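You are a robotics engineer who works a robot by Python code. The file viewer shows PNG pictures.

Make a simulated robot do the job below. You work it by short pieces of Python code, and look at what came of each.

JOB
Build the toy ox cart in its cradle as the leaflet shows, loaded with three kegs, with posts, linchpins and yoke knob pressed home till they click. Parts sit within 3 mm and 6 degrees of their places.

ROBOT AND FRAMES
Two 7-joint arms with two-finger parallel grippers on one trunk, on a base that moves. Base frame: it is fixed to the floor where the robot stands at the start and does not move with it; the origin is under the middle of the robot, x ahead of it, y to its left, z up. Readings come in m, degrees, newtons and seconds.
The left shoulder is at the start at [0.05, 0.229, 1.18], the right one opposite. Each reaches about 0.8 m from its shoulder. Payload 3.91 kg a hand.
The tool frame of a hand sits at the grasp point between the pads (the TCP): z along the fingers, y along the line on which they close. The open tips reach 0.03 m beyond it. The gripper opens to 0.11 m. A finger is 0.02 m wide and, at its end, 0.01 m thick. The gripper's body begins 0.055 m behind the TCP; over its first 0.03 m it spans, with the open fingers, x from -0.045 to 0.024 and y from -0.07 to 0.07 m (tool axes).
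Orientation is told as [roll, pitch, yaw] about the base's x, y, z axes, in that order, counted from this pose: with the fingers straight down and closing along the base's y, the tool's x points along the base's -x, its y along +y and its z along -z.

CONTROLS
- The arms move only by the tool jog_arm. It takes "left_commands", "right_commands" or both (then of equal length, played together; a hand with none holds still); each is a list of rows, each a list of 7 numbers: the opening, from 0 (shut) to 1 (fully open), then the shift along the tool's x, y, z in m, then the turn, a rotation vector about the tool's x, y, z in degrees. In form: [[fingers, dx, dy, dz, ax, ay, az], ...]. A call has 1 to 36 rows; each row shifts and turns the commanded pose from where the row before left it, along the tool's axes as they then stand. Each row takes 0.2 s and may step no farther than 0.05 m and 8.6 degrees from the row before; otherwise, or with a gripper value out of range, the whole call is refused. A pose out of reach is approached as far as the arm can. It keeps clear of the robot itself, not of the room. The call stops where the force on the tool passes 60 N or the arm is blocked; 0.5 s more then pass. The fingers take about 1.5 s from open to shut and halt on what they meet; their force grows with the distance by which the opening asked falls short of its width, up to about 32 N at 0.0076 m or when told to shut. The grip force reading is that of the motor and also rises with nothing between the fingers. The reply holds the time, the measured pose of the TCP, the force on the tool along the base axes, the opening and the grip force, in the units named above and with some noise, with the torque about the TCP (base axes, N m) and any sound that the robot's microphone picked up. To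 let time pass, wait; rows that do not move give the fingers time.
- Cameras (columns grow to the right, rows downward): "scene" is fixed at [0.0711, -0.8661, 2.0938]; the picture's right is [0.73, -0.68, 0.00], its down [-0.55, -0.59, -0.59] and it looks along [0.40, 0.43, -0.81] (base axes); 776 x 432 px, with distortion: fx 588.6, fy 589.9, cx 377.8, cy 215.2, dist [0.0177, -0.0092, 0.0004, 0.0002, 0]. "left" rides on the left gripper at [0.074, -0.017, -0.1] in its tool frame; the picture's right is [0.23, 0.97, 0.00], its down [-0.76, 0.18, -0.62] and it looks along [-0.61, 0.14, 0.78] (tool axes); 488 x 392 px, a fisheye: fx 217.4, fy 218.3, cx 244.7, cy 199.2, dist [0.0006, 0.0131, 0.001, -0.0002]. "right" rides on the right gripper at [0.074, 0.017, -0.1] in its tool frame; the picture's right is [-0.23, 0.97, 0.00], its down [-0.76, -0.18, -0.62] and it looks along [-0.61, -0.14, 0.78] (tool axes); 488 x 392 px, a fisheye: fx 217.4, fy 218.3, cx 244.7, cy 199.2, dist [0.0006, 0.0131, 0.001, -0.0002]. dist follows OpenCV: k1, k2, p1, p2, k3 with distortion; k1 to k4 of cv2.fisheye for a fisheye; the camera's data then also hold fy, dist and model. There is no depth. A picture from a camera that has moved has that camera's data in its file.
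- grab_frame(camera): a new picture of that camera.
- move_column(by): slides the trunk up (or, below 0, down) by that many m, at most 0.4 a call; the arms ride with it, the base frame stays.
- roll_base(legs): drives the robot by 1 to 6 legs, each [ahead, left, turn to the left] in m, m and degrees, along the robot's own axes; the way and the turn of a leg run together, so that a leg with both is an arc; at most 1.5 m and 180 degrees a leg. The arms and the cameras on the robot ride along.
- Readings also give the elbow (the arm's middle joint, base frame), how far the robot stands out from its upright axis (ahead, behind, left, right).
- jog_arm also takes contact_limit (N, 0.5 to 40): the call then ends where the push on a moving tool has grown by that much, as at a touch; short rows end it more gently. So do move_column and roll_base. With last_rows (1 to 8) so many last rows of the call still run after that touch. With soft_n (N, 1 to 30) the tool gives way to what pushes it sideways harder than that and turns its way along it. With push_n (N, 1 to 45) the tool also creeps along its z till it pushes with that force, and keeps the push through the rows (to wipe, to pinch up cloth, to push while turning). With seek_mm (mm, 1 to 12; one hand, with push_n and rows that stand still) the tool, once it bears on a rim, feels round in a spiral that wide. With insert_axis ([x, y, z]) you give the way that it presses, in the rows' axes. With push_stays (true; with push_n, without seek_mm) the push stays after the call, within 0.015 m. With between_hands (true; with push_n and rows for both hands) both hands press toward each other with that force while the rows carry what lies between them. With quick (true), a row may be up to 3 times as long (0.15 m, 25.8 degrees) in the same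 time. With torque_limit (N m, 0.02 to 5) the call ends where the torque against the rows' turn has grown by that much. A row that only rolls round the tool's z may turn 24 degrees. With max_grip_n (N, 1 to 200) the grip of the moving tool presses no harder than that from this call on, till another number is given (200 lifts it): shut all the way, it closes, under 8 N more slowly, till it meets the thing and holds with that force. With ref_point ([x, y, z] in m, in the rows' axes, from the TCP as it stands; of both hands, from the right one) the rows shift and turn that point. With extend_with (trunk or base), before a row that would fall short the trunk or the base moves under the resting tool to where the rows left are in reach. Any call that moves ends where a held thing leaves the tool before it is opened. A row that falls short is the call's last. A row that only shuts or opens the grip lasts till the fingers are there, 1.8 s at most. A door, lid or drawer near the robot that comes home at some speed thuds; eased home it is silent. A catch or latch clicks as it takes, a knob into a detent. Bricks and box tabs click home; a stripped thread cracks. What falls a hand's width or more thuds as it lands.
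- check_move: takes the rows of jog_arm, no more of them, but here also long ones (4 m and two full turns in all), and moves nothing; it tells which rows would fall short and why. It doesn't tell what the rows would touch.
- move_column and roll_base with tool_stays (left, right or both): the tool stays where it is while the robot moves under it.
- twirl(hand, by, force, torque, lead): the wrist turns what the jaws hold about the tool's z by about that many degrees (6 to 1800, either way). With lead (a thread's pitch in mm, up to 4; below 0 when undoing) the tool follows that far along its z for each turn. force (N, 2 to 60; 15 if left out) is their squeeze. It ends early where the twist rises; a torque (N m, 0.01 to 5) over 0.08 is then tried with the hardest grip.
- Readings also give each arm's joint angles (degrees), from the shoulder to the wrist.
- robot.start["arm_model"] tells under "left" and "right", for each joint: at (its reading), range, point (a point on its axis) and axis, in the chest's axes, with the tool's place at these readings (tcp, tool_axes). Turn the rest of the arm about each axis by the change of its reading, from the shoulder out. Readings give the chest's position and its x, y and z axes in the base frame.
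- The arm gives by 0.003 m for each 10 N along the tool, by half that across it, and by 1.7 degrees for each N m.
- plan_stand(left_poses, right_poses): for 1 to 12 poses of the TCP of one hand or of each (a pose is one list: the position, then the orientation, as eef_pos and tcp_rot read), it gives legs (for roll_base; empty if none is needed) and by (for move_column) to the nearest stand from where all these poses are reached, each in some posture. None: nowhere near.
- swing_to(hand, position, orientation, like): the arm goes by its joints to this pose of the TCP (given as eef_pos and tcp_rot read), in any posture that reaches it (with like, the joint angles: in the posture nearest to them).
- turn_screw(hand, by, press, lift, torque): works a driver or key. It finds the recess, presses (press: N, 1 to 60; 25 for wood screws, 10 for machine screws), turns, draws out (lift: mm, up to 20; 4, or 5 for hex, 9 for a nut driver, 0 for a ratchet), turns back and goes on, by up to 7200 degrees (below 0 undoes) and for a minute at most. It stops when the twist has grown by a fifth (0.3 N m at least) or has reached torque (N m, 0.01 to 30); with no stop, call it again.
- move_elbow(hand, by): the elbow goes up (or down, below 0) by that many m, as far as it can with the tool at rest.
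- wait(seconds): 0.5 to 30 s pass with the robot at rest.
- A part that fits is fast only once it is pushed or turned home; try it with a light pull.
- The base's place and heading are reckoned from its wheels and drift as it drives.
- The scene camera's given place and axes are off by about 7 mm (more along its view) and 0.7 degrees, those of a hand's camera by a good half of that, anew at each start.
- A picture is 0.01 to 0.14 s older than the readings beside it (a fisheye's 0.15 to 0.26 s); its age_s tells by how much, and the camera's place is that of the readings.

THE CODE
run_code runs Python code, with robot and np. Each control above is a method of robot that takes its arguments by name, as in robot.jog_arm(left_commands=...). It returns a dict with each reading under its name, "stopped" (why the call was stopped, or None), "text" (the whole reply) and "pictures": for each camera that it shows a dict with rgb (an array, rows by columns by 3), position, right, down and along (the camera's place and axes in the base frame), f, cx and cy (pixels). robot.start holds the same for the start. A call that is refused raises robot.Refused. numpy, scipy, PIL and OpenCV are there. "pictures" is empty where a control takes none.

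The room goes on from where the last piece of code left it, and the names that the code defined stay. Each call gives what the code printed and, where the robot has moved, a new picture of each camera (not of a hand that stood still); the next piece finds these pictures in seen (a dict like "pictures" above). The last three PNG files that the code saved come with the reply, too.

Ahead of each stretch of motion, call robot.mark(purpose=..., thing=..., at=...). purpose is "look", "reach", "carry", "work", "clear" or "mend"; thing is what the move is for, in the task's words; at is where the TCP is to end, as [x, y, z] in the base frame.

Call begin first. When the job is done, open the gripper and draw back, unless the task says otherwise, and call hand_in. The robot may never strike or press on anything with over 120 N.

Request:
begin()

```text
The code runs in /workdir/runs/start0.
time: 0.0
left_eef_pos: [0.4152, -0.0209, 1.2612]
left_tcp_rot: [0.0, 0.0, 0.0]
left_ft_force: [-0.1, -0.2, -0.2]
left_ft_torque: [0.01, 0.0, -0.01]
left_gripper_width: 0.11
left_finger_force: 0.1
left_joint angles: [122.2, 6.0, -83.3, 71.1, -61.5, 108.5, -108.2]
left_elbow: [0.3108, 0.2425, 1.3485]
right_eef_pos: [0.3153, -0.3627, 1.2511]
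right_tcp_rot: [-0.1, 0.0, 0.1]
right_ft_force: [0.2, 0.7, 0.4]
right_ft_torque: [0.01, 0.02, 0.04]
right_gripper_width: 0.1102
right_finger_force: 0.0
right_joint angles: [-1.5, 117.5, 34.4, 106.7, -52.1, 109.0, -147.8]
right_elbow: [0.0723, -0.5004, 1.3353]
trunk travel left (down, up): [-0.4, 0.103]
robot x, y, heading: [-0.0002, 0.0015, -0.0]
stands out: [0.461, 0.295, 0.305, 0.571]
chest position: [-0.0004, -0.0006, 1.1798]
chest axes: [[1.0, 0.0, 0.0], [0.0, 1.0, 0.0], [0.0, 0.0, 1.0]]
at 0 s; pictures: scene, right, left
```

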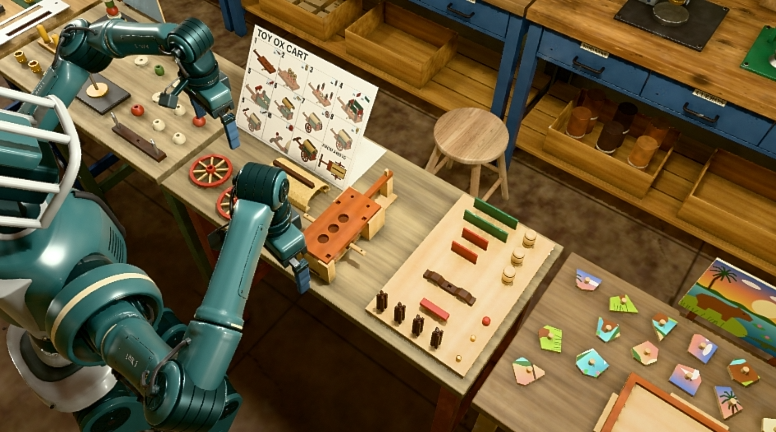

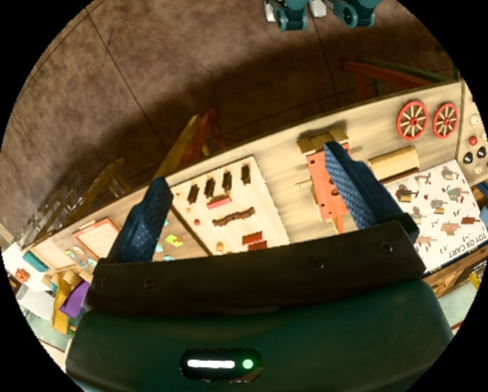

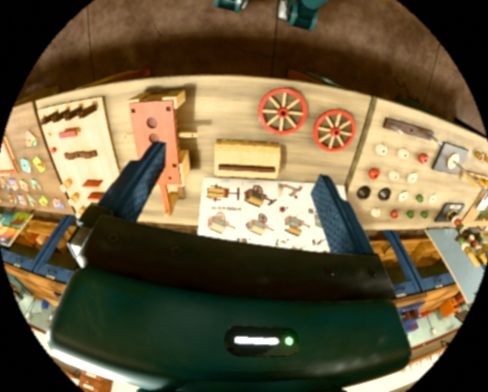

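```python
from PIL import Image
import cv2, json
print(robot.start.keys())
P=robot.start['pictures']
for k,v in P.items():
    print(k,{a:(b if a!='rgb' else b.shape) for a,b in v.items()})
print(robot.start['arm_model'])
def crop(im,box,s,name):
    if isinstance(im,dict): im=im['rgb']
    x0,y0,x1,y1=box
    c=cv2.resize(np.ascontiguousarray(im[y0:y1,x0:x1]),None,fx=s,fy=s,interpolation=cv2.INTER_CUBIC)
    Image.fromarray(c).save(name)
crop(P['scene'],(220,15,400,205),6,'a.png')
crop(P['scene'],(350,180,580,390),5,'b.png')
crop(P['scene'],(180,140,410,310),5,'c.png')
```

```text
dict_keys(['stopped', 'text', 'time', 'left_eef_pos', 'left_tcp_rot', 'left_ft_force', 'left_ft_torque', 'left_gripper_width', 'left_finger_force', 'left_joint angles', 'left_elbow', 'right_eef_pos', 'right_tcp_rot', 'right_ft_force', 'right_ft_torque', 'right_gripper_width', 'right_finger_force', 'right_joint angles', 'right_elbow', 'trunk travel left (down, up)', 'robot x, y, heading', 'stands out', 'chest position', 'chest axes', 'pictures', 'arm_model'])
scene {'position': array([ 0.0711, -0.8661,  2.0938]), 'right': array([ 0.7336, -0.6796,  0.    ]), 'down': array([-0.5482, -0.5917, -0.5911]), 'along': array([ 0.4017,  0.4336, -0.8066]), 'f': 588.6, 'cx': 377.8, 'cy': 215.2, 'fy': 589.9, 'dist': array([ 0.0177, -0.0092,  0.0004,  0.0002,  0.    ]), 'model': 'radial', 'age_s': 0.02, 'rgb': (432, 776, 3)}
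right {'position': array([ 0.2422, -0.3448,  1.3536]), 'right': array([ 2.253e-01,  9.743e-01, -2.000e-04]), 'down': array([ 0.7629, -0.1763,  0.622 ]), 'along': array([ 0.606 , -0.1402, -0.783 ]), 'f': 217.4, 'cx': 244.7, 'cy': 199.2, 'fy': 218.3, 'dist': array([ 0.0006,  0.0131,  0.001 , -0.0002]), 'model': 'fisheye', 'age_s': 0.226, 'rgb': (392, 488, 3)}
left {'position': array([ 0.3426, -0.0374,  1.3636]), 'right': array([-0.2281,  0.9737, -0.0012]), 'down': array([0.761 , 0.179 , 0.6236]), 'along': array([ 0.6074,  0.1413, -0.7818]), 'f': 217.4, 'cx': 244.7, 'cy': 199.2, 'fy': 218.3, 'dist': array([ 0.0006,  0.0131,  0.001 , -0.0002]), 'model': 'fisheye', 'age_s': 0.238, 'rgb': (392, 488, 3)}
{'left': {'at': [122.25, 6.01, -83.31, 71.1, -61.52, 108.5, -108.23], 'range': [[-66.0, 170.0], [-23.0, 147.0], [-147.0, 147.0], [2.0, 144.0], [-164.0, 164.0], [-115.0, 115.0], [-172.0, 172.0]], 'point': [[0.05, 0.1646, 0.0], [0.05, 0.229, 0.0], [0.1282, 0.2387, 0.0494], [0.3113, 0.2417, 0.1676], [0.3555, 0.1637, 0.2071], [0.4161, -0.0201, 0.2719], [0.4161, -0.0201, 0.2169]], 'axis': [[0.0, -1.0, 0.0], [-0.5336, 0.0, 0.8457], [-0.8411, -0.1048, -0.5307], [0.5403, -0.1158, -0.8335], [-0.2969, 0.9006, -0.3176], [0.9497, 0.3131, 0.0001], [-0.0002, 0.0003, 1.0]], 'slides': [False, False, False, False, False, False, False], 'tcp': [0.4161, -0.0201, 0.0819], 'tool_axes': [[-1.0, -0.0004, -0.0002], [-0.0004, 1.0, -0.0003], [0.0002, -0.0003, -1.0]]}, 'right': {'at': [-1.51, 117.53, 34.4, 106.73, -52.12, 109.01, -147.77], 'range': [[-66.0, 170.0], [-23.0, 147.0], [-147.0, 147.0], [2.0, 144.0], [-164.0, 164.0], [-115.0, 115.0], [-172.0, 172.0]], 'point': [[0.05, -0.1646, 0.0], [0.05, -0.229, 0.0], [0.0511, -0.3115, 0.043], [0.0705, -0.4987, 0.1528], [0.1523, -0.4656, 0.1957], [0.3153, -0.3625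, 0.2622], [0.3153, -0.3625, 0.2072]], 'axis': [[0.0, -1.0, 0.0], [-0.9997, 0.0, 0.0263], [0.0122, -0.8868, 0.462], [-0.5455, 0.3814, 0.7463], [0.799, 0.5054, 0.3258], [-0.5346, 0.8451, 0.0002], [0.0, 0.0002, -1.0]], 'slides': [False, False, False, False, False, False, False], 'tcp': [0.3153, -0.3625, 0.0722], 'tool_axes': [[-1.0, -0.0015, 0.0], [-0.0015, 1.0, 0.0002], [0.0, 0.0002, -1.0]]}}
at 0 s; pictures: a.png, b.png, c.png
```

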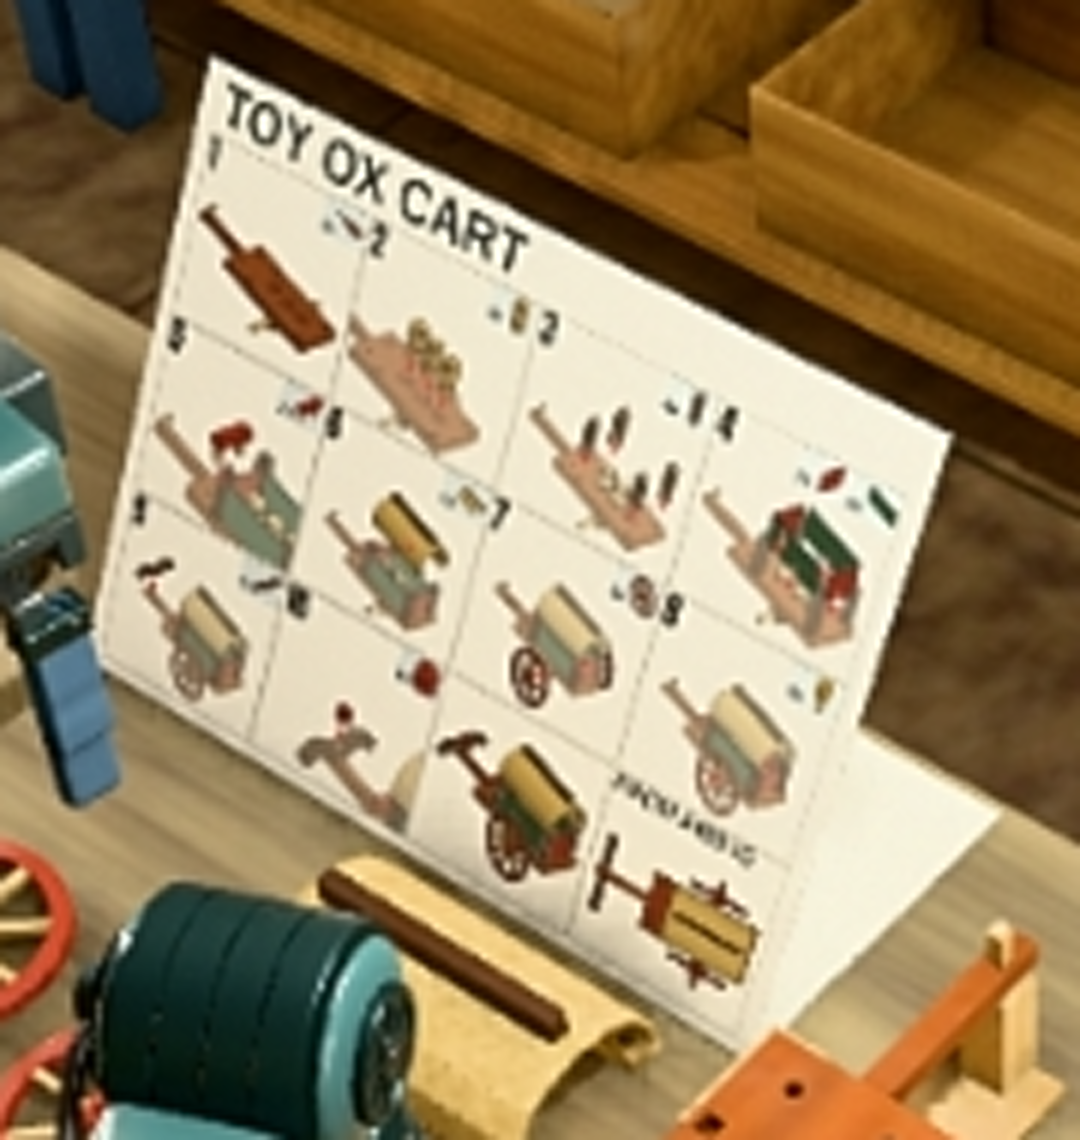

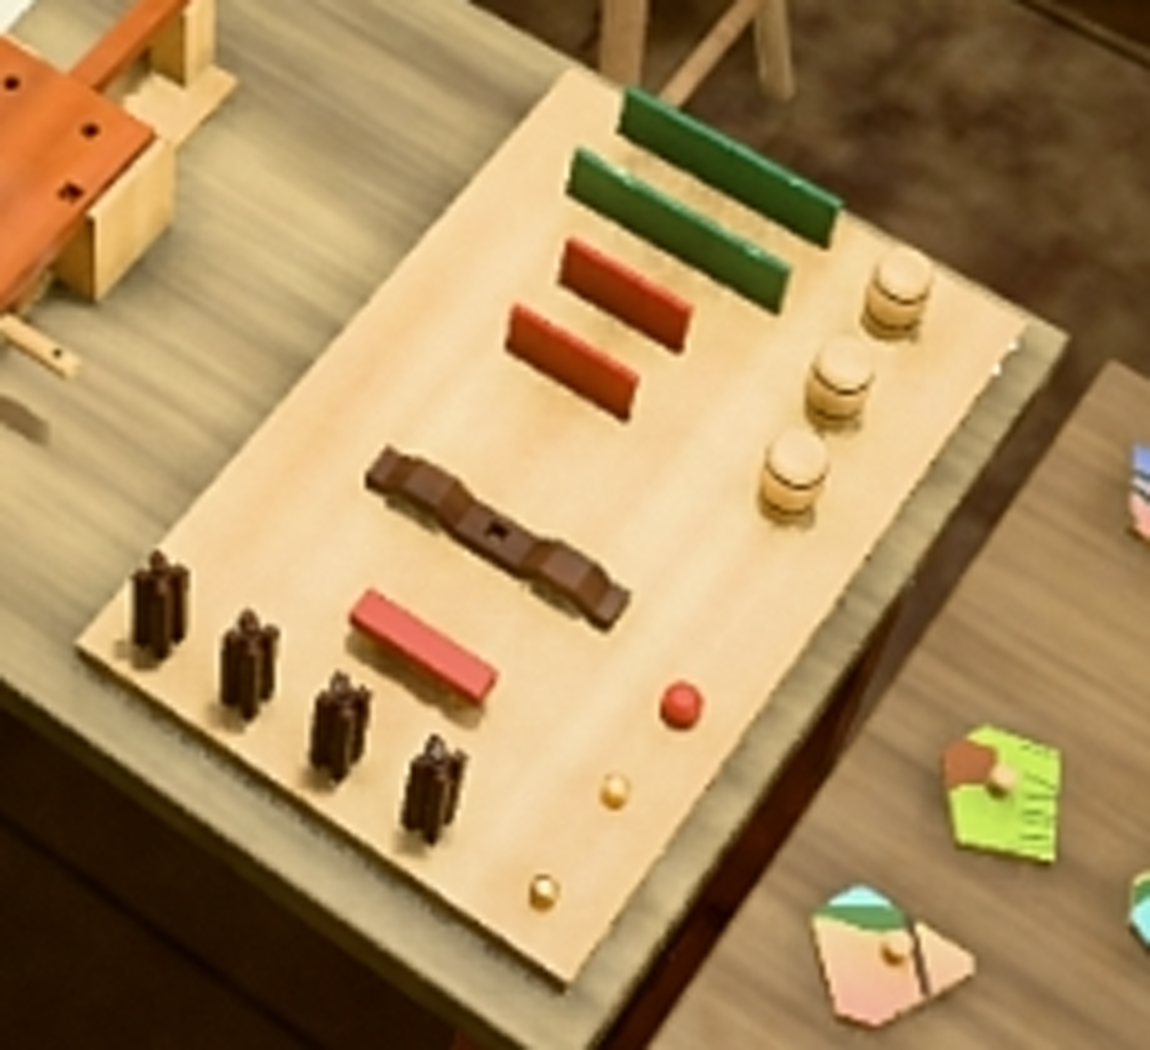

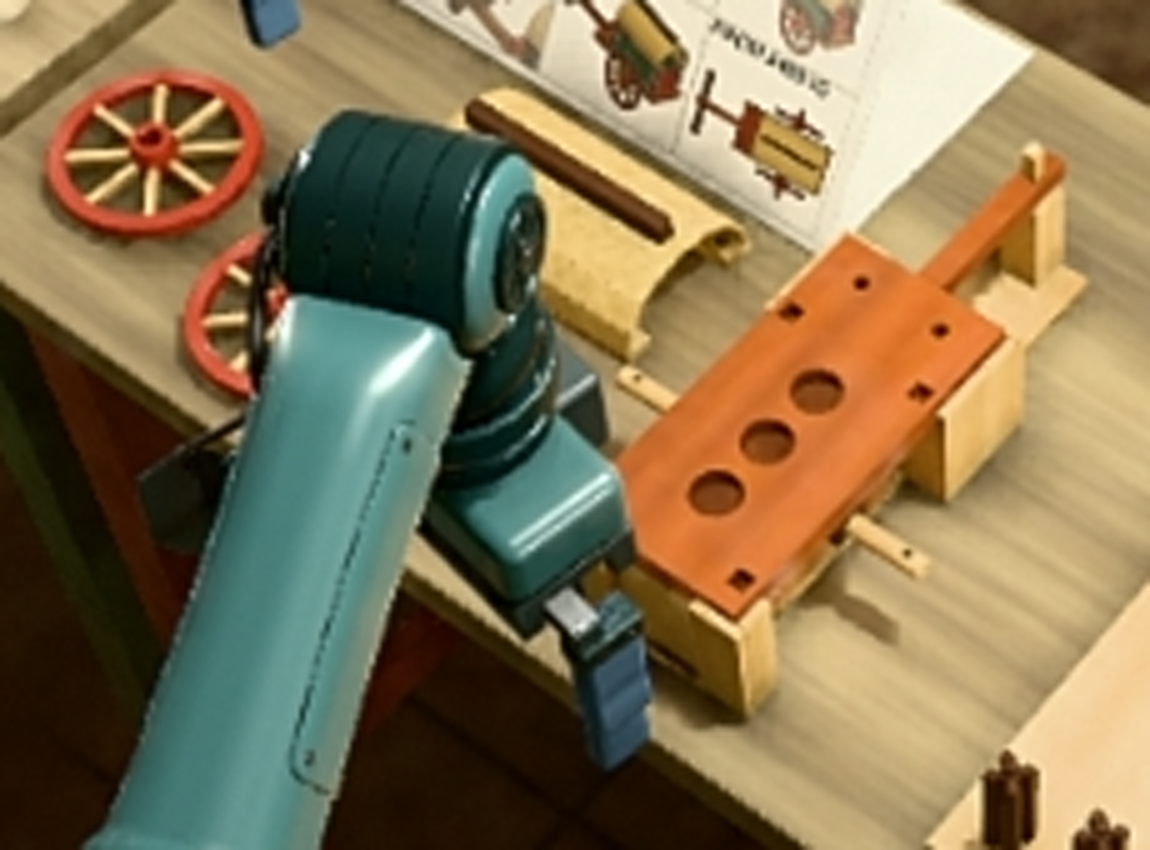

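```python
import time
def grab(cam,n=1):
    fr=[robot.grab_frame(camera=cam) for i in range(n)]
    ps=[f['pictures'][cam] for f in fr]
    p=dict(ps[-1])
    p['rgb']=np.clip(np.mean([q['rgb'].astype(float) for q in ps],0)+0.5,0,255).astype(np.uint8)
    p['position']=np.mean([q['position'] for q in ps],0)
    for a in ('right','down','along'): p[a]=np.mean([q[a] for q in ps],0)
    return p
r=robot.grab_frame(camera='scene'); print(r.keys()); print(r['text'])
S0=grab('scene',8); L0=grab('left',8); R0=grab('right',8)
def camR(p):
    R=np.array([p['right'],p['down'],p['along']]).T
    U,_,Vt=np.linalg.svd(R); return U@Vt
def Kof(p): return np.array([[p['f'],0,p['cx']],[0,p['fy'],p['cy']],[0,0,1.]])
def proj(p,X):
    X=np.atleast_2d(np.array(X,float)); Y=(X-p['position'])@camR(p)
    d=p['dist']
    if p['model']=='fisheye':
        r=np.hypot(Y[:,0],Y[:,1]); th=np.arctan2(r,Y[:,2])
        td=th*(1+d[0]*th**2+d[1]*th**4+d[2]*th**6+d[3]*th**8)
        s=td/np.maximum(r,1e-12)
        return np.c_[p['f']*Y[:,0]*s+p['cx'],p['fy']*Y[:,1]*s+p['cy']]
    x=Y[:,0]/Y[:,2]; y=Y[:,1]/Y[:,2]; r2=x*x+y*y
    k=1+d[0]*r2+d[1]*r2**2+d[4]*r2**3
    xd=x*k+2*d[2]*x*y+d[3]*(r2+2*x*x); yd=y*k+d[2]*(r2+2*y*y)+2*d[3]*x*y
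    return np.c_[p['f']*xd+p['cx'],p['fy']*yd+p['cy']]
def rays(p,uv):
    uv=np.atleast_2d(np.array(uv,float)); d=p['dist']
    if p['model']=='fisheye':
        x=(uv[:,0]-p['cx'])/p['f']; y=(uv[:,1]-p['cy'])/p['fy']; td=np.hypot(x,y); th=td.copy()
        for i in range(12):
            f=th*(1+d[0]*th**2+d[1]*th**4+d[2]*th**6+d[3]*th**8)-td
            df=1+3*d[0]*th**2+5*d[1]*th**4+7*d[2]*th**6+9*d[3]*th**8
            th-=f/df
        s=np.sin(th)/np.maximum(td,1e-12)
        Y=np.c_[x*s,y*s,np.cos(th)]
    else:
        n=cv2.undistortPoints(uv.reshape(-1,1,2),Kof(p),np.array(d)).reshape(-1,2)
        Y=np.c_[n,np.ones(len(n))]; Y/=np.linalg.norm(Y,axis=1)[:,None]
    return Y@camR(p).T
def onz(p,uv,z):
    D=rays(p,uv); t=(z-p['position'][2])/D[:,2]; return p['position']+D*t[:,None]
def tri(obs):
    A=np.zeros((3,3)); b=np.zeros(3)
    for p,uv in obs:
        d=rays(p,uv)[0]; M=np.eye(3)-np.outer(d,d); A+=M; b+=M@p['position']
    X=np.linalg.solve(A,b)
    return X,[np.round(proj(p,X)[0]-uv,1) for p,uv in obs]
def zoom(im,box,s,name,grid=10,pts=None,gamma=1.0):
    if isinstance(im,dict): im=im['rgb']
    x0,y0,x1,y1=[int(v) for v in box]
    x0=max(x0,0);y0=max(y0,0);x1=min(x1,im.shape[1]);y1=min(y1,im.shape[0])
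    c=im[y0:y1,x0:x1].astype(np.float32)/255
    c=cv2.resize(c,None,fx=s,fy=s,interpolation=cv2.INTER_CUBIC)
    c=(np.clip(c,0,1)**gamma*255).astype(np.uint8); c=np.ascontiguousarray(c)
    if grid:
        for x in range((x0//grid+1)*grid,x1,grid):
            X=int((x-x0+0.5)*s); cv2.line(c,(X,0),(X,8),(0,255,255),1); cv2.putText(c,str(x),(X-12,20),0,0.4,(0,255,255),1)
        for y in range((y0//grid+1)*grid,y1,grid):
            Y=int((y-y0+0.5)*s); cv2.line(c,(0,Y),(8,Y),(0,255,255),1); cv2.putText(c,str(y),(10,Y+4),0,0.4,(0,255,255),1)
    if pts is not None:
        for u,v in np.atleast_2d(pts):
            cv2.drawMarker(c,(int(round((u-x0+0.5)*s-0.5)),int(round((v-y0+0.5)*s-0.5))),(0,255,0),cv2.MARKER_CROSS,9,1)
    if name: Image.fromarray(c).save(name)
    return c
# leaflet rectification
src=np.float32([[254.6,24],[378.2,87.2],[345,192.5],[234,122]])
dst=np.float32([[0,0],[1400,0],[1400,1150],[0,1150]])
H=cv2.getPerspectiveTransform(src,dst)
Image.fromarray(cv2.warpPerspective(S0['rgb'],H,(1400,1150),flags=cv2.INTER_LANCZOS4)).save('a.png')
zoom(L0,(20,70,380,260),4,'b.png',20)
zoom(R0,(140,80,488,290),4,'c.png',20)
```

```text
dict_keys(['stopped', 'text', 'taken', 'pictures'])
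taken
at 0 s; pictures: a.png, b.png, c.png
```

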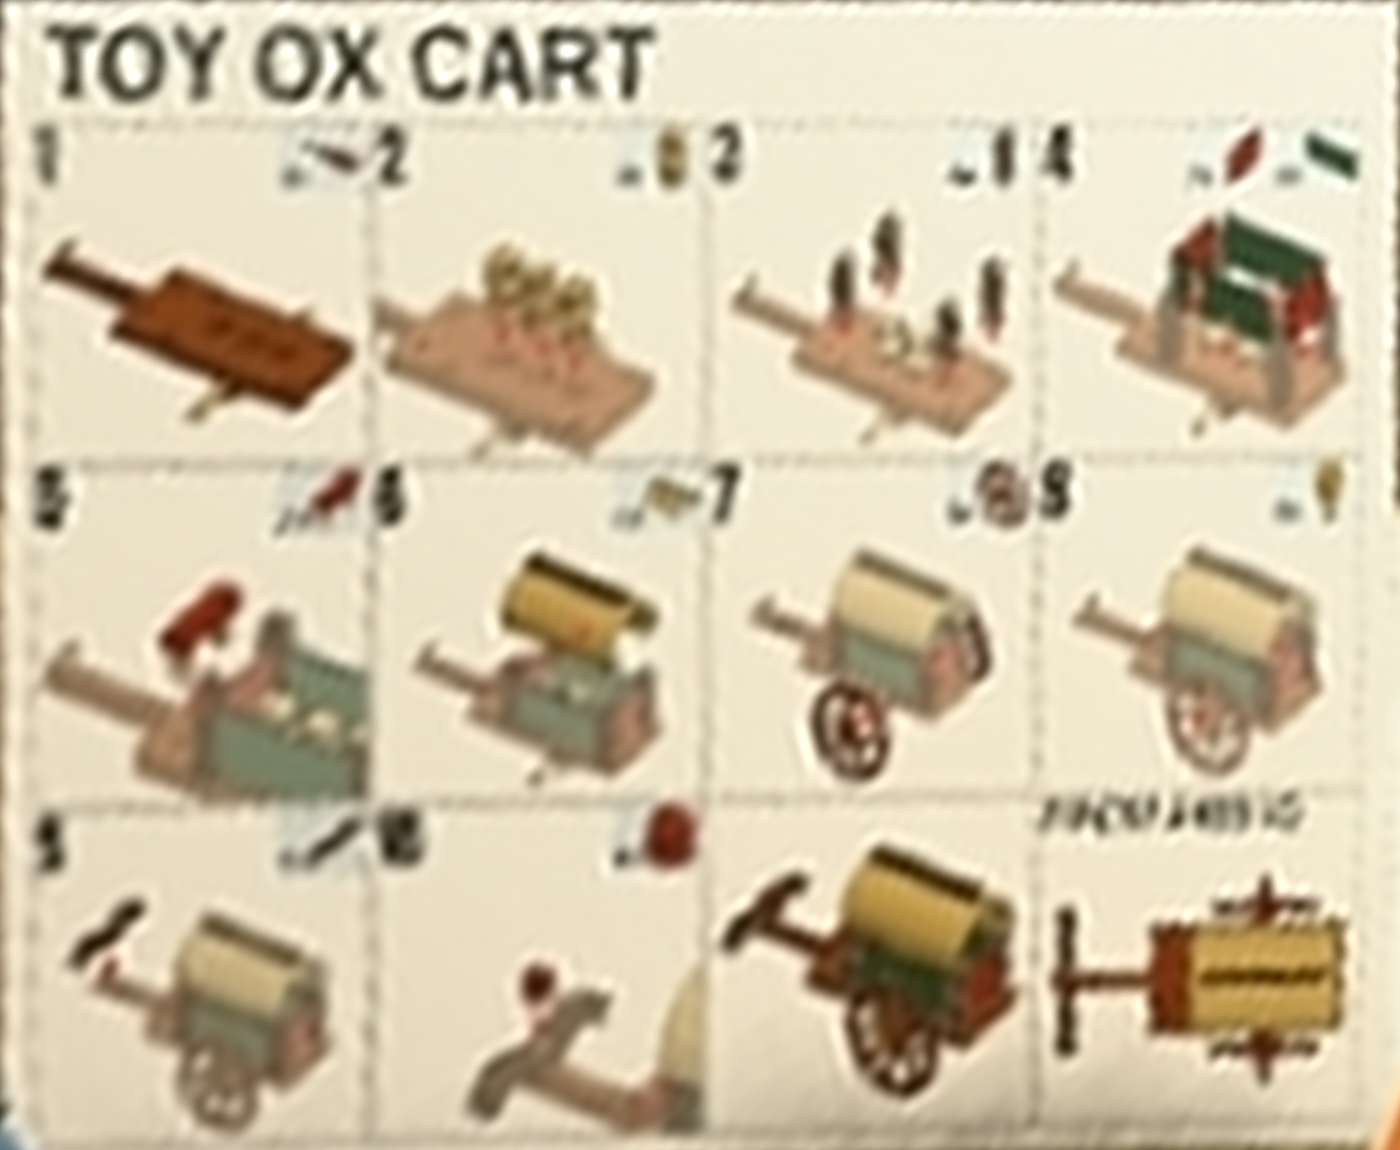

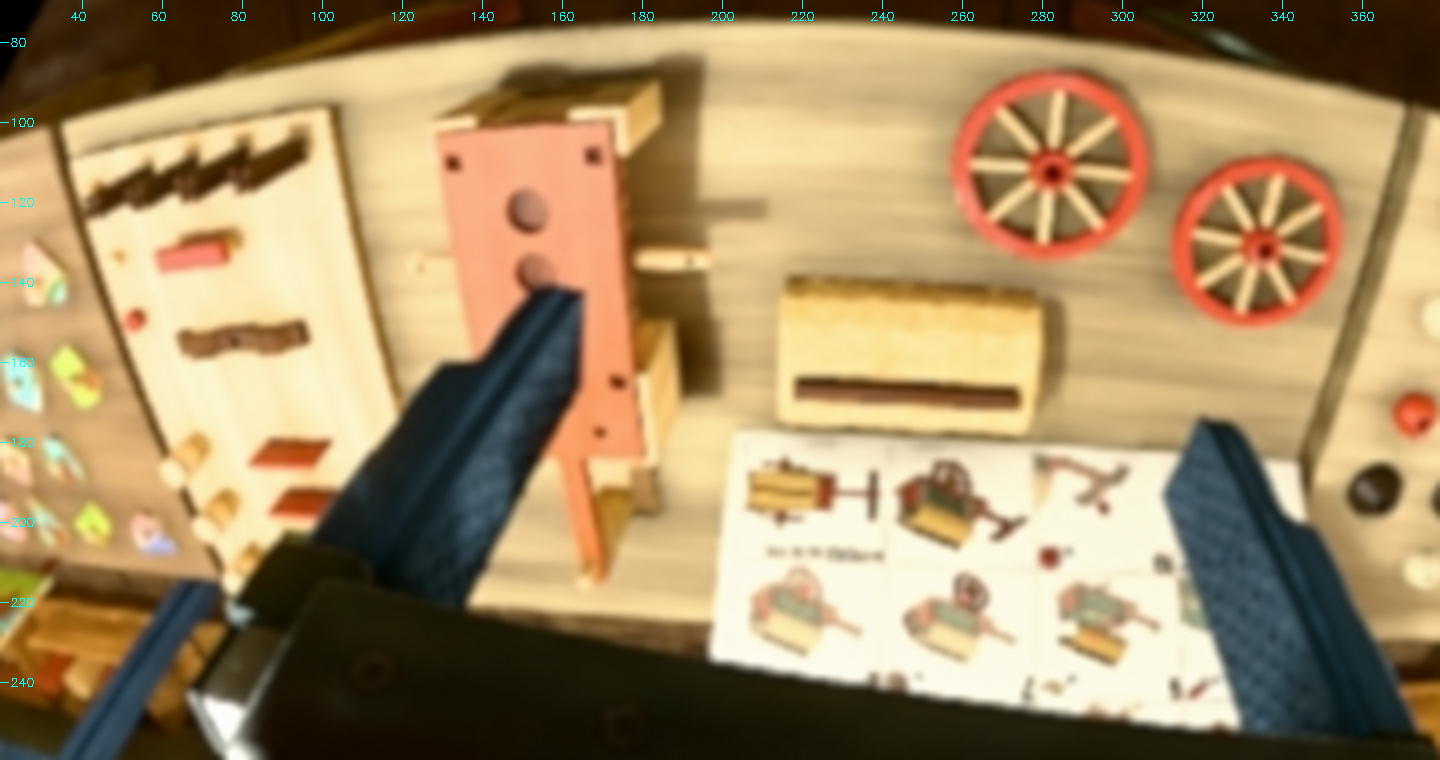

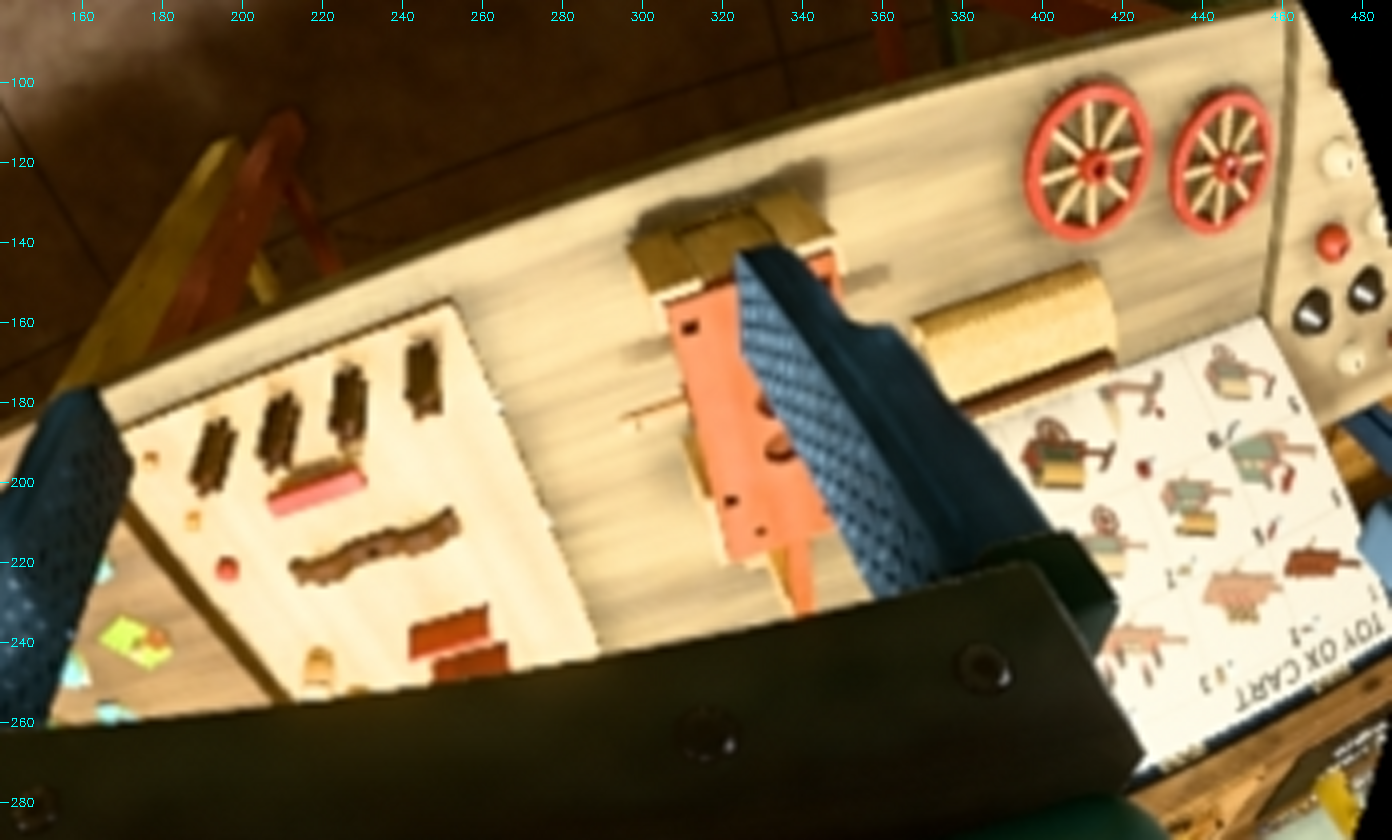

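```python
zoom(S0,(290,160,405,292),9,'a.png',10)
zoom(L0,(110,80,215,225),8,'b.png',10)
zoom(R0,(165,145,365,255),7,'c.png',10)
```

```text
at 0 s; pictures: a.png, b.png, c.png
```

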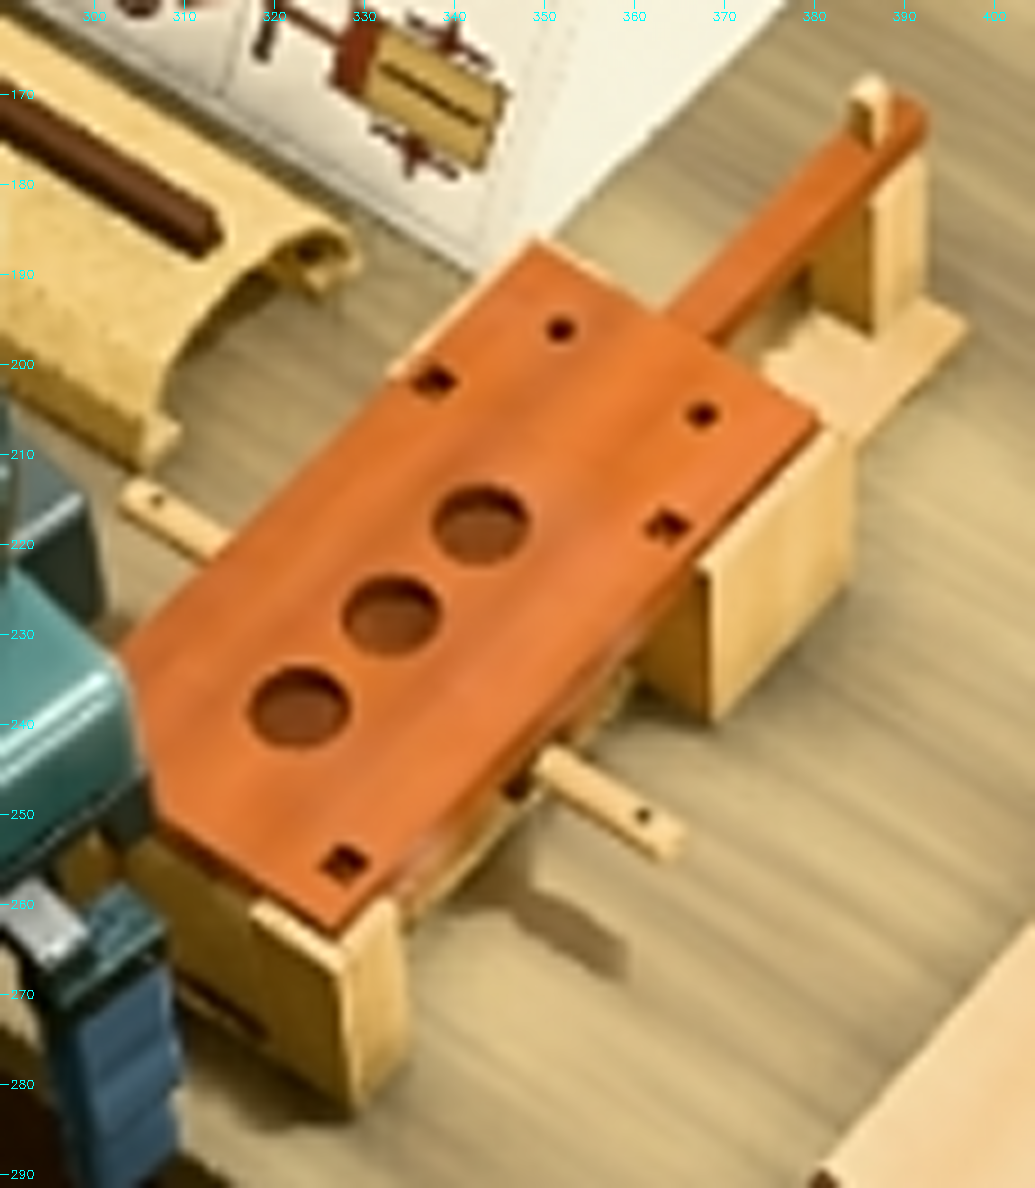

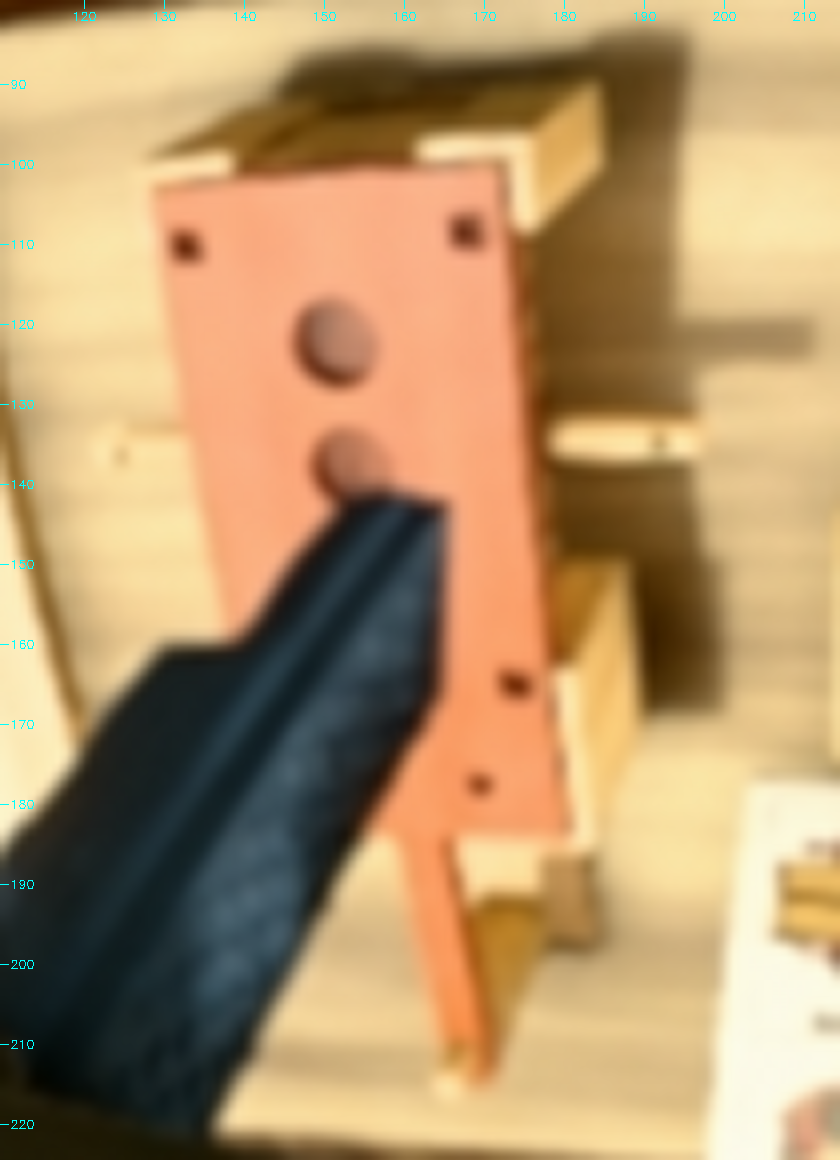

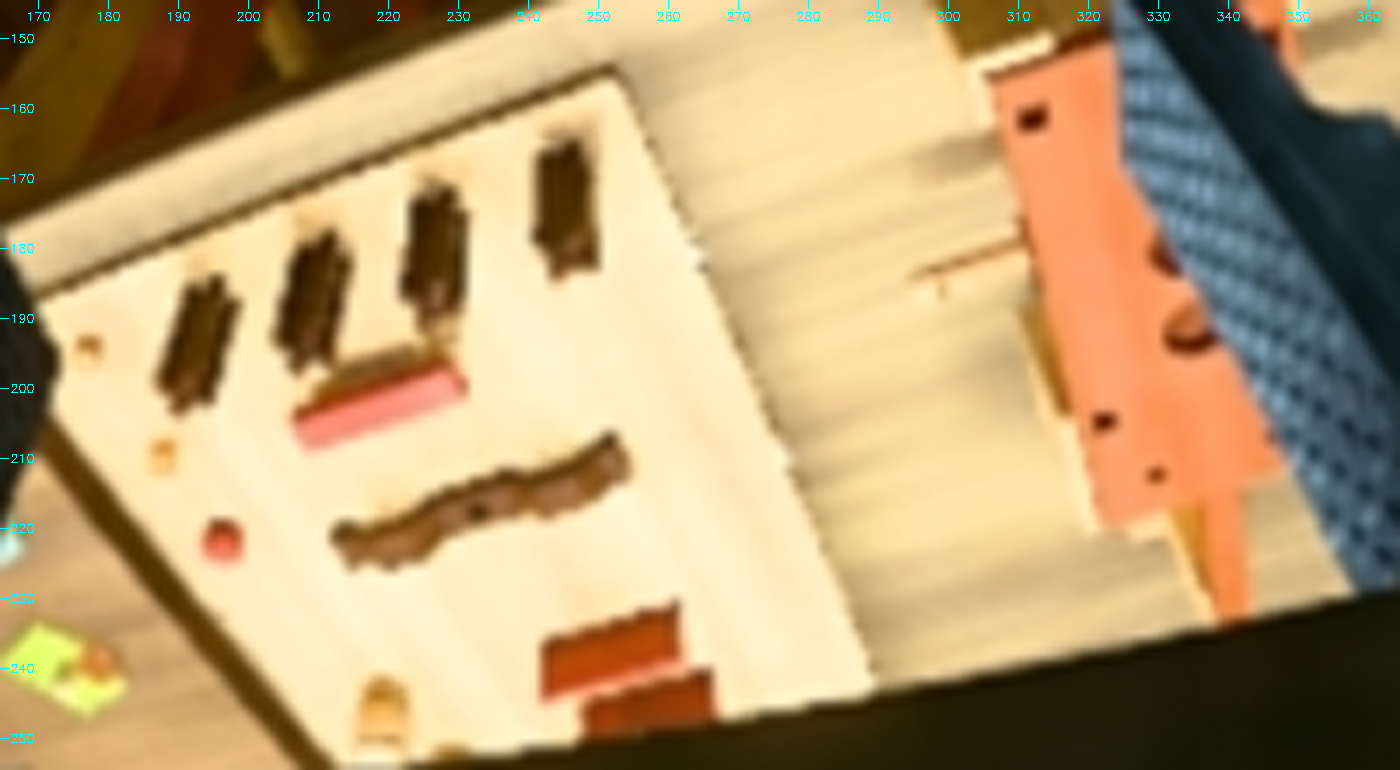

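```python
def zc(X,Y,x0,y0,s): return np.array([x0+X/s-0.5,y0+Y/s-0.5])
s=lambda X,Y:(S0,zc(X,Y,290,160,9)); l=lambda X,Y:(L0,zc(X,Y,110,80,8)); r_=lambda X,Y:(R0,zc(X,Y,165,145,7))
sb=lambda X,Y:(S0,zc(X,Y,350,180,5)); sc=lambda X,Y:(S0,zc(X,Y,180,140,5)); lb=lambda X,Y:(L0,zc(X,Y,20,70,4)); rb=lambda X,Y:(R0,zc(X,Y,140,80,4))
F={
'sqRR':[s(345,863),l(186,246),r_(1032,119)],
'sqFR':[s(667,526),r_(1104,421)],
'sqFL':[s(433,381),l(515,684)],
'seatR':[s(702,414),r_(1156,475)],
'seatL':[s(561,329),l(480,784)],
'keg0':[s(300,707),l(336,342)],
'keg2':[s(481,523),r_(1190,330)],
'axR':[s(643,816),l(121,455),r_(942,290)],
'axL':[s(157,499),l(660,443)],
'pegtop':[s(868,88),l(448,1083)],
'cornerRR':[s(335,925),l(152,187),r_(987,80)],
'yokehole':[sb(497,532),lb(234,342),r_(478,511)],
'knob':[sb(682,704),lb(135,320),r_(223,540)],
'pin1':[sb(543,891),r_(90,348)],
'pin2':[sb(615,790),lb(120,257),r_(164,455)],
'trayNL':[sb(80,641),lb(330,108),r_(615,75)],
'wheel2':[sc(151,137),lb(1266,250),rb(1231,165)],
'wheel1':[lb(1053,172),rb(1100,168)],
'kegA':[sb(798,455),lb(172,472),r_(383,728)],
'post0':[sb(160,565),r_(567,255),lb(243,180)],
'post3':[sb(436,750),r_(187,390),lb(95,208)],
'ridgeR':[sc(667,224),lb(797,390)],
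'ridgeL':[sc(474,107),lb(1020,401),rb(1112,358)],
'tableNR':[lb(60,122),rb(100,388)],
}
for k,o in F.items():
    X,e=tri(o); print(k,np.round(X,4),e)
```

```text
sqRR [ 0.4908 -0.2483  0.9361] [array([ 1.9, -2. ]), array([-0.2, -1.5]), array([ 0.1, -1.5])]
sqFR [ 0.6105 -0.2331  0.953 ] [array([-0.2, -1. ]), array([-0.8, -0.6])]
sqFL [ 0.6076 -0.1438  0.9366] [array([ 1. , -1.7]), array([ 0. , -2.2])]
seatR [ 0.6416 -0.2125  0.9541] [array([-0.2, -0.9]), array([-0.8, -0.5])]
seatL [ 0.6455 -0.1536  0.936 ] [array([ 0.9, -1.7]), array([-0.1, -2. ])]
keg0 [ 0.5123 -0.202   0.934 ] [array([ 1.3, -1.5]), array([ 0.3, -2.1])]
keg2 [ 0.5715 -0.2031  0.9595] [array([-0.2, -0.8]), array([-0.6, -0.4])]
axR [ 0.5646 -0.2804  0.9181] [array([ 1.7, -2.2]), array([-0.4, -1.5]), array([ 0.2, -1.4])]
axL [ 0.5343 -0.1118  0.9167] [array([ 1.3, -1.5]), array([ 0.3, -2.2])]
pegtop [ 0.7562 -0.1589  0.9545] [array([ 0.5, -1.5]), array([-0.2, -1.4])]
cornerRR [ 0.4765 -0.2606  0.9333] [array([ 1.8, -1.4]), array([-0.2, -1.2]), array([ 0.5, -1.2])]
yokehole [ 0.6646 -0.4771  0.8803] [array([ 1.6, -1.8]), array([-0.7, -1.1]), array([ 0.6, -1. ])]
knob [ 0.6629 -0.5939  0.8744] [array([ 1.6, -1.3]), array([-0.8, -0.9]), array([ 0.9, -0.9])]
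pin1 [ 0.5463 -0.6114  0.8792] [array([ 0.5, -1. ]), array([-0.4, -0.7])]
pin2 [ 0.6105 -0.601   0.8715] [array([ 1.8, -1.3]), array([-1.1, -0.5]), array([ 1.2, -1.5])]
trayNL [ 0.4878 -0.38    0.8611] [array([ 1.7, -1.1]), array([-0.4, -1. ]), array([ 0.7, -1. ])]
wheel2 [0.4596 0.2253 0.871 ] [array([ 1.5, -1.4]), array([ 0.5, -1.5]), array([-0.1, -0.5])]
wheel1 [0.4545 0.0778 0.8771] [array([ 0.2, -0.2]), array([-0.1,  0.2])]
kegA [ 0.7796 -0.5544  0.9065] [array([0.4, 0. ]), array([ 0.4, -1.9]), array([0.5, 1.8])]
post0 [ 0.5156 -0.4037  0.9298] [array([ 1.6, -0.8]), array([ 1. , -0.9]), array([-0.6, -1. ])]
post3 [ 0.5413 -0.5499  0.93  ] [array([ 1.7, -0.8]), array([ 1.4, -0.7]), array([-0.9, -1.1])]
ridgeR [ 0.6093 -0.0397  0.9086] [array([ 0.7, -1.3]), array([ 0. , -1.6])]
ridgeL [0.5848 0.0913 0.9123] [array([ 1.1, -1.8]), array([-0.5, -1.4]), array([ 0.2, -0.9])]
tableNR [ 0.493  -0.6274  0.8784] [array([ 1. , -2.3]), array([-0.1,  2.6])]
at 0 s; pictures: none, as the robot has not moved
```

```python
from scipy.optimize import least_squares
from scipy.spatial.transform import Rotation as Rot
for p,n in ((S0,'scene'),(L0,'left'),(R0,'right')): p['cam']=n
CAL={'scene':np.zeros(6),'left':np.zeros(6),'right':np.zeros(6)}
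def cor(p,c=None):
    if c is None: c=CAL[p['cam']]
    R=camR(p); q=dict(p); q['position']=p['position']+R@c[:3]
    R2=R@Rot.from_rotvec(c[3:]).as_matrix(); q['right'],q['down'],q['along']=R2.T
    return q
names=[k for k in F if k not in('tableNR','kegA')]
bed=['sqRR','sqFR','sqFL','seatR','seatL','keg0','keg2','cornerRR']
def res(x):
    c={'scene':x[:6],'left':x[6:12],'right':x[12:18]}; X=x[18:].reshape(-1,3); out=[]
    pc={n:cor(p,c[n]) for p,n in ((S0,'scene'),(L0,'left'),(R0,'right'))}
    for k,Xi in zip(names,X):
        for p,uv in F[k]: out+=list((proj(pc[p['cam']],Xi)[0]-uv)/(0.25 if k in bed+['axR','axL','yokehole'] else 0.7))
    z=np.array([X[names.index(k),2] for k in bed]); out+=list((z-z.mean())/0.0003)
    out.append((X[names.index('axR'),2]-X[names.index('axL'),2])/0.0003)
    out+=list(x[:3]/0.006)+list(x[3:6]/np.radians(0.5))
    for o in (6,12): out+=list(x[o:o+3]/0.003)+list(x[o+3:o+6]/np.radians(0.3))
    return np.array(out)
x0=np.r_[np.zeros(18),np.concatenate([tri(F[k])[0] for k in names])]
sol=least_squares(res,x0,x_scale=0.001,loss='soft_l1')
print(sol.cost)
for i,n in enumerate(CAL): CAL[n]=sol.x[6*i:6*i+6]; print(n,np.round(CAL[n][:3]*1000,1),np.round(np.degrees(CAL[n][3:]),2))
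for k,X in zip(names,sol.x[18:].reshape(-1,3)): print(k,np.round(X,4))
def ortho(p,z,cx,cy,w,h,ppm,name=None,yaw=0,grid=0.01,gamma=1.0,pts=None,raw=False):
    # top view: picture up = +x (turned by yaw), picture right = -y
    q=p if raw else cor(p); W=int(w*ppm);Hh=int(h*ppm)
    a,b=np.meshgrid((Hh/2-np.arange(Hh))/ppm,(W/2-np.arange(W))/ppm,indexing='ij')
    c,s_=np.cos(np.radians(yaw)),np.sin(np.radians(yaw))
    X=np.c_[(cx+c*a-s_*b).ravel(),(cy+s_*a+c*b).ravel(),np.full(a.size,z)]
    uv=proj(q,X).reshape(Hh,W,2).astype(np.float32)
    im=cv2.remap(p['rgb'].astype(np.float32)/255,uv[...,0],uv[...,1],cv2.INTER_CUBIC)
    im=np.ascontiguousarray((np.clip(im,0,1)**gamma*255).astype(np.uint8))
    if grid:
        ox,oy=(cx,cy) if yaw==0 else (0,0)
        for g in np.arange(np.ceil((ox-h/2)/grid),(ox+h/2)/grid):
            Y=int(round(Hh/2-(g*grid-ox)*ppm)); cv2.line(im,(0,Y),(8,Y),(0,255,255),1); cv2.putText(im,'%d'%round(g*grid*1000),(10,Y+4),0,0.4,(0,255,255),1)
        for g in np.arange(np.ceil((oy-w/2)/grid),(oy+w/2)/grid):
            Xx=int(round(W/2-(g*grid-oy)*ppm)); cv2.line(im,(Xx,0),(Xx,8),(0,255,255),1); cv2.putText(im,'%d'%round(g*grid*1000),(Xx-14,20),0,0.4,(0,255,255),1)
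    if pts is not None:
        for P_ in np.atleast_2d(pts):
            dx,dy=P_[0]-cx,P_[1]-cy; aa=c*dx+s_*dy; bb=-s_*dx+c*dy
            cv2.drawMarker(im,(int(round(W/2-bb*ppm)),int(round(Hh/2-aa*ppm))),(0,255,0),cv2.MARKER_CROSS,11,1)
    if name: Image.fromarray(im).save(name)
    return im
ortho(S0,0.86,0.65,-0.18,1.1,0.7,1300,'a.png',grid=0.05)
zoom(L0,(0,0,488,260),3,'b.png',20,gamma=0.55)
zoom(R0,(0,0,488,260),3,'c.png',20,gamma=0.55)
a=robot.grab_frame(camera='right')['pictures']['right'];b=robot.grab_frame(camera='right')['pictures']['right']
print(a['position'],b['position'],np.std(a['rgb'].astype(float)-b['rgb']))
```

```text
14.54926822051645
scene [-0.9 -1.5 -2.5] [0.17 0.27 0.1 ]
left [-1.2 -0.1 -2.2] [ 0.11 -0.02 -0.03]
right [ 1.6 -0.7  2.8] [ 0.05  0.03 -0.07]
sqRR [ 0.4921 -0.2489  0.938 ]
sqFR [ 0.6251 -0.2259  0.9379]
sqFL [ 0.6112 -0.1453  0.938 ]
seatR [ 0.6578 -0.2043  0.9379]
seatL [ 0.649  -0.1553  0.9379]
keg0 [ 0.5144 -0.2036  0.9379]
keg2 [ 0.5894 -0.192   0.938 ]
axR [ 0.5661 -0.2809  0.9199]
axL [ 0.5369 -0.1134  0.9199]
pegtop [ 0.7618 -0.1604  0.9543]
cornerRR [ 0.4768 -0.2613  0.9378]
yokehole [ 0.6667 -0.4777  0.8806]
knob [ 0.6651 -0.5945  0.8749]
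pin1 [ 0.553  -0.6113  0.8733]
pin2 [ 0.6121 -0.6012  0.8727]
trayNL [ 0.4888 -0.38    0.8643]
wheel2 [0.462  0.2244 0.8718]
wheel1 [0.453  0.0757 0.8782]
post0 [ 0.5167 -0.4039  0.9318]
post3 [ 0.5427 -0.5497  0.9315]
ridgeR [ 0.6134 -0.0407  0.9094]
ridgeL [0.5896 0.0935 0.9086]
[ 0.2422 -0.3448  1.3536] [ 0.2422 -0.3448  1.3536] 1.1976728894085173
at 0 s; pictures: a.png, b.png, c.png
```

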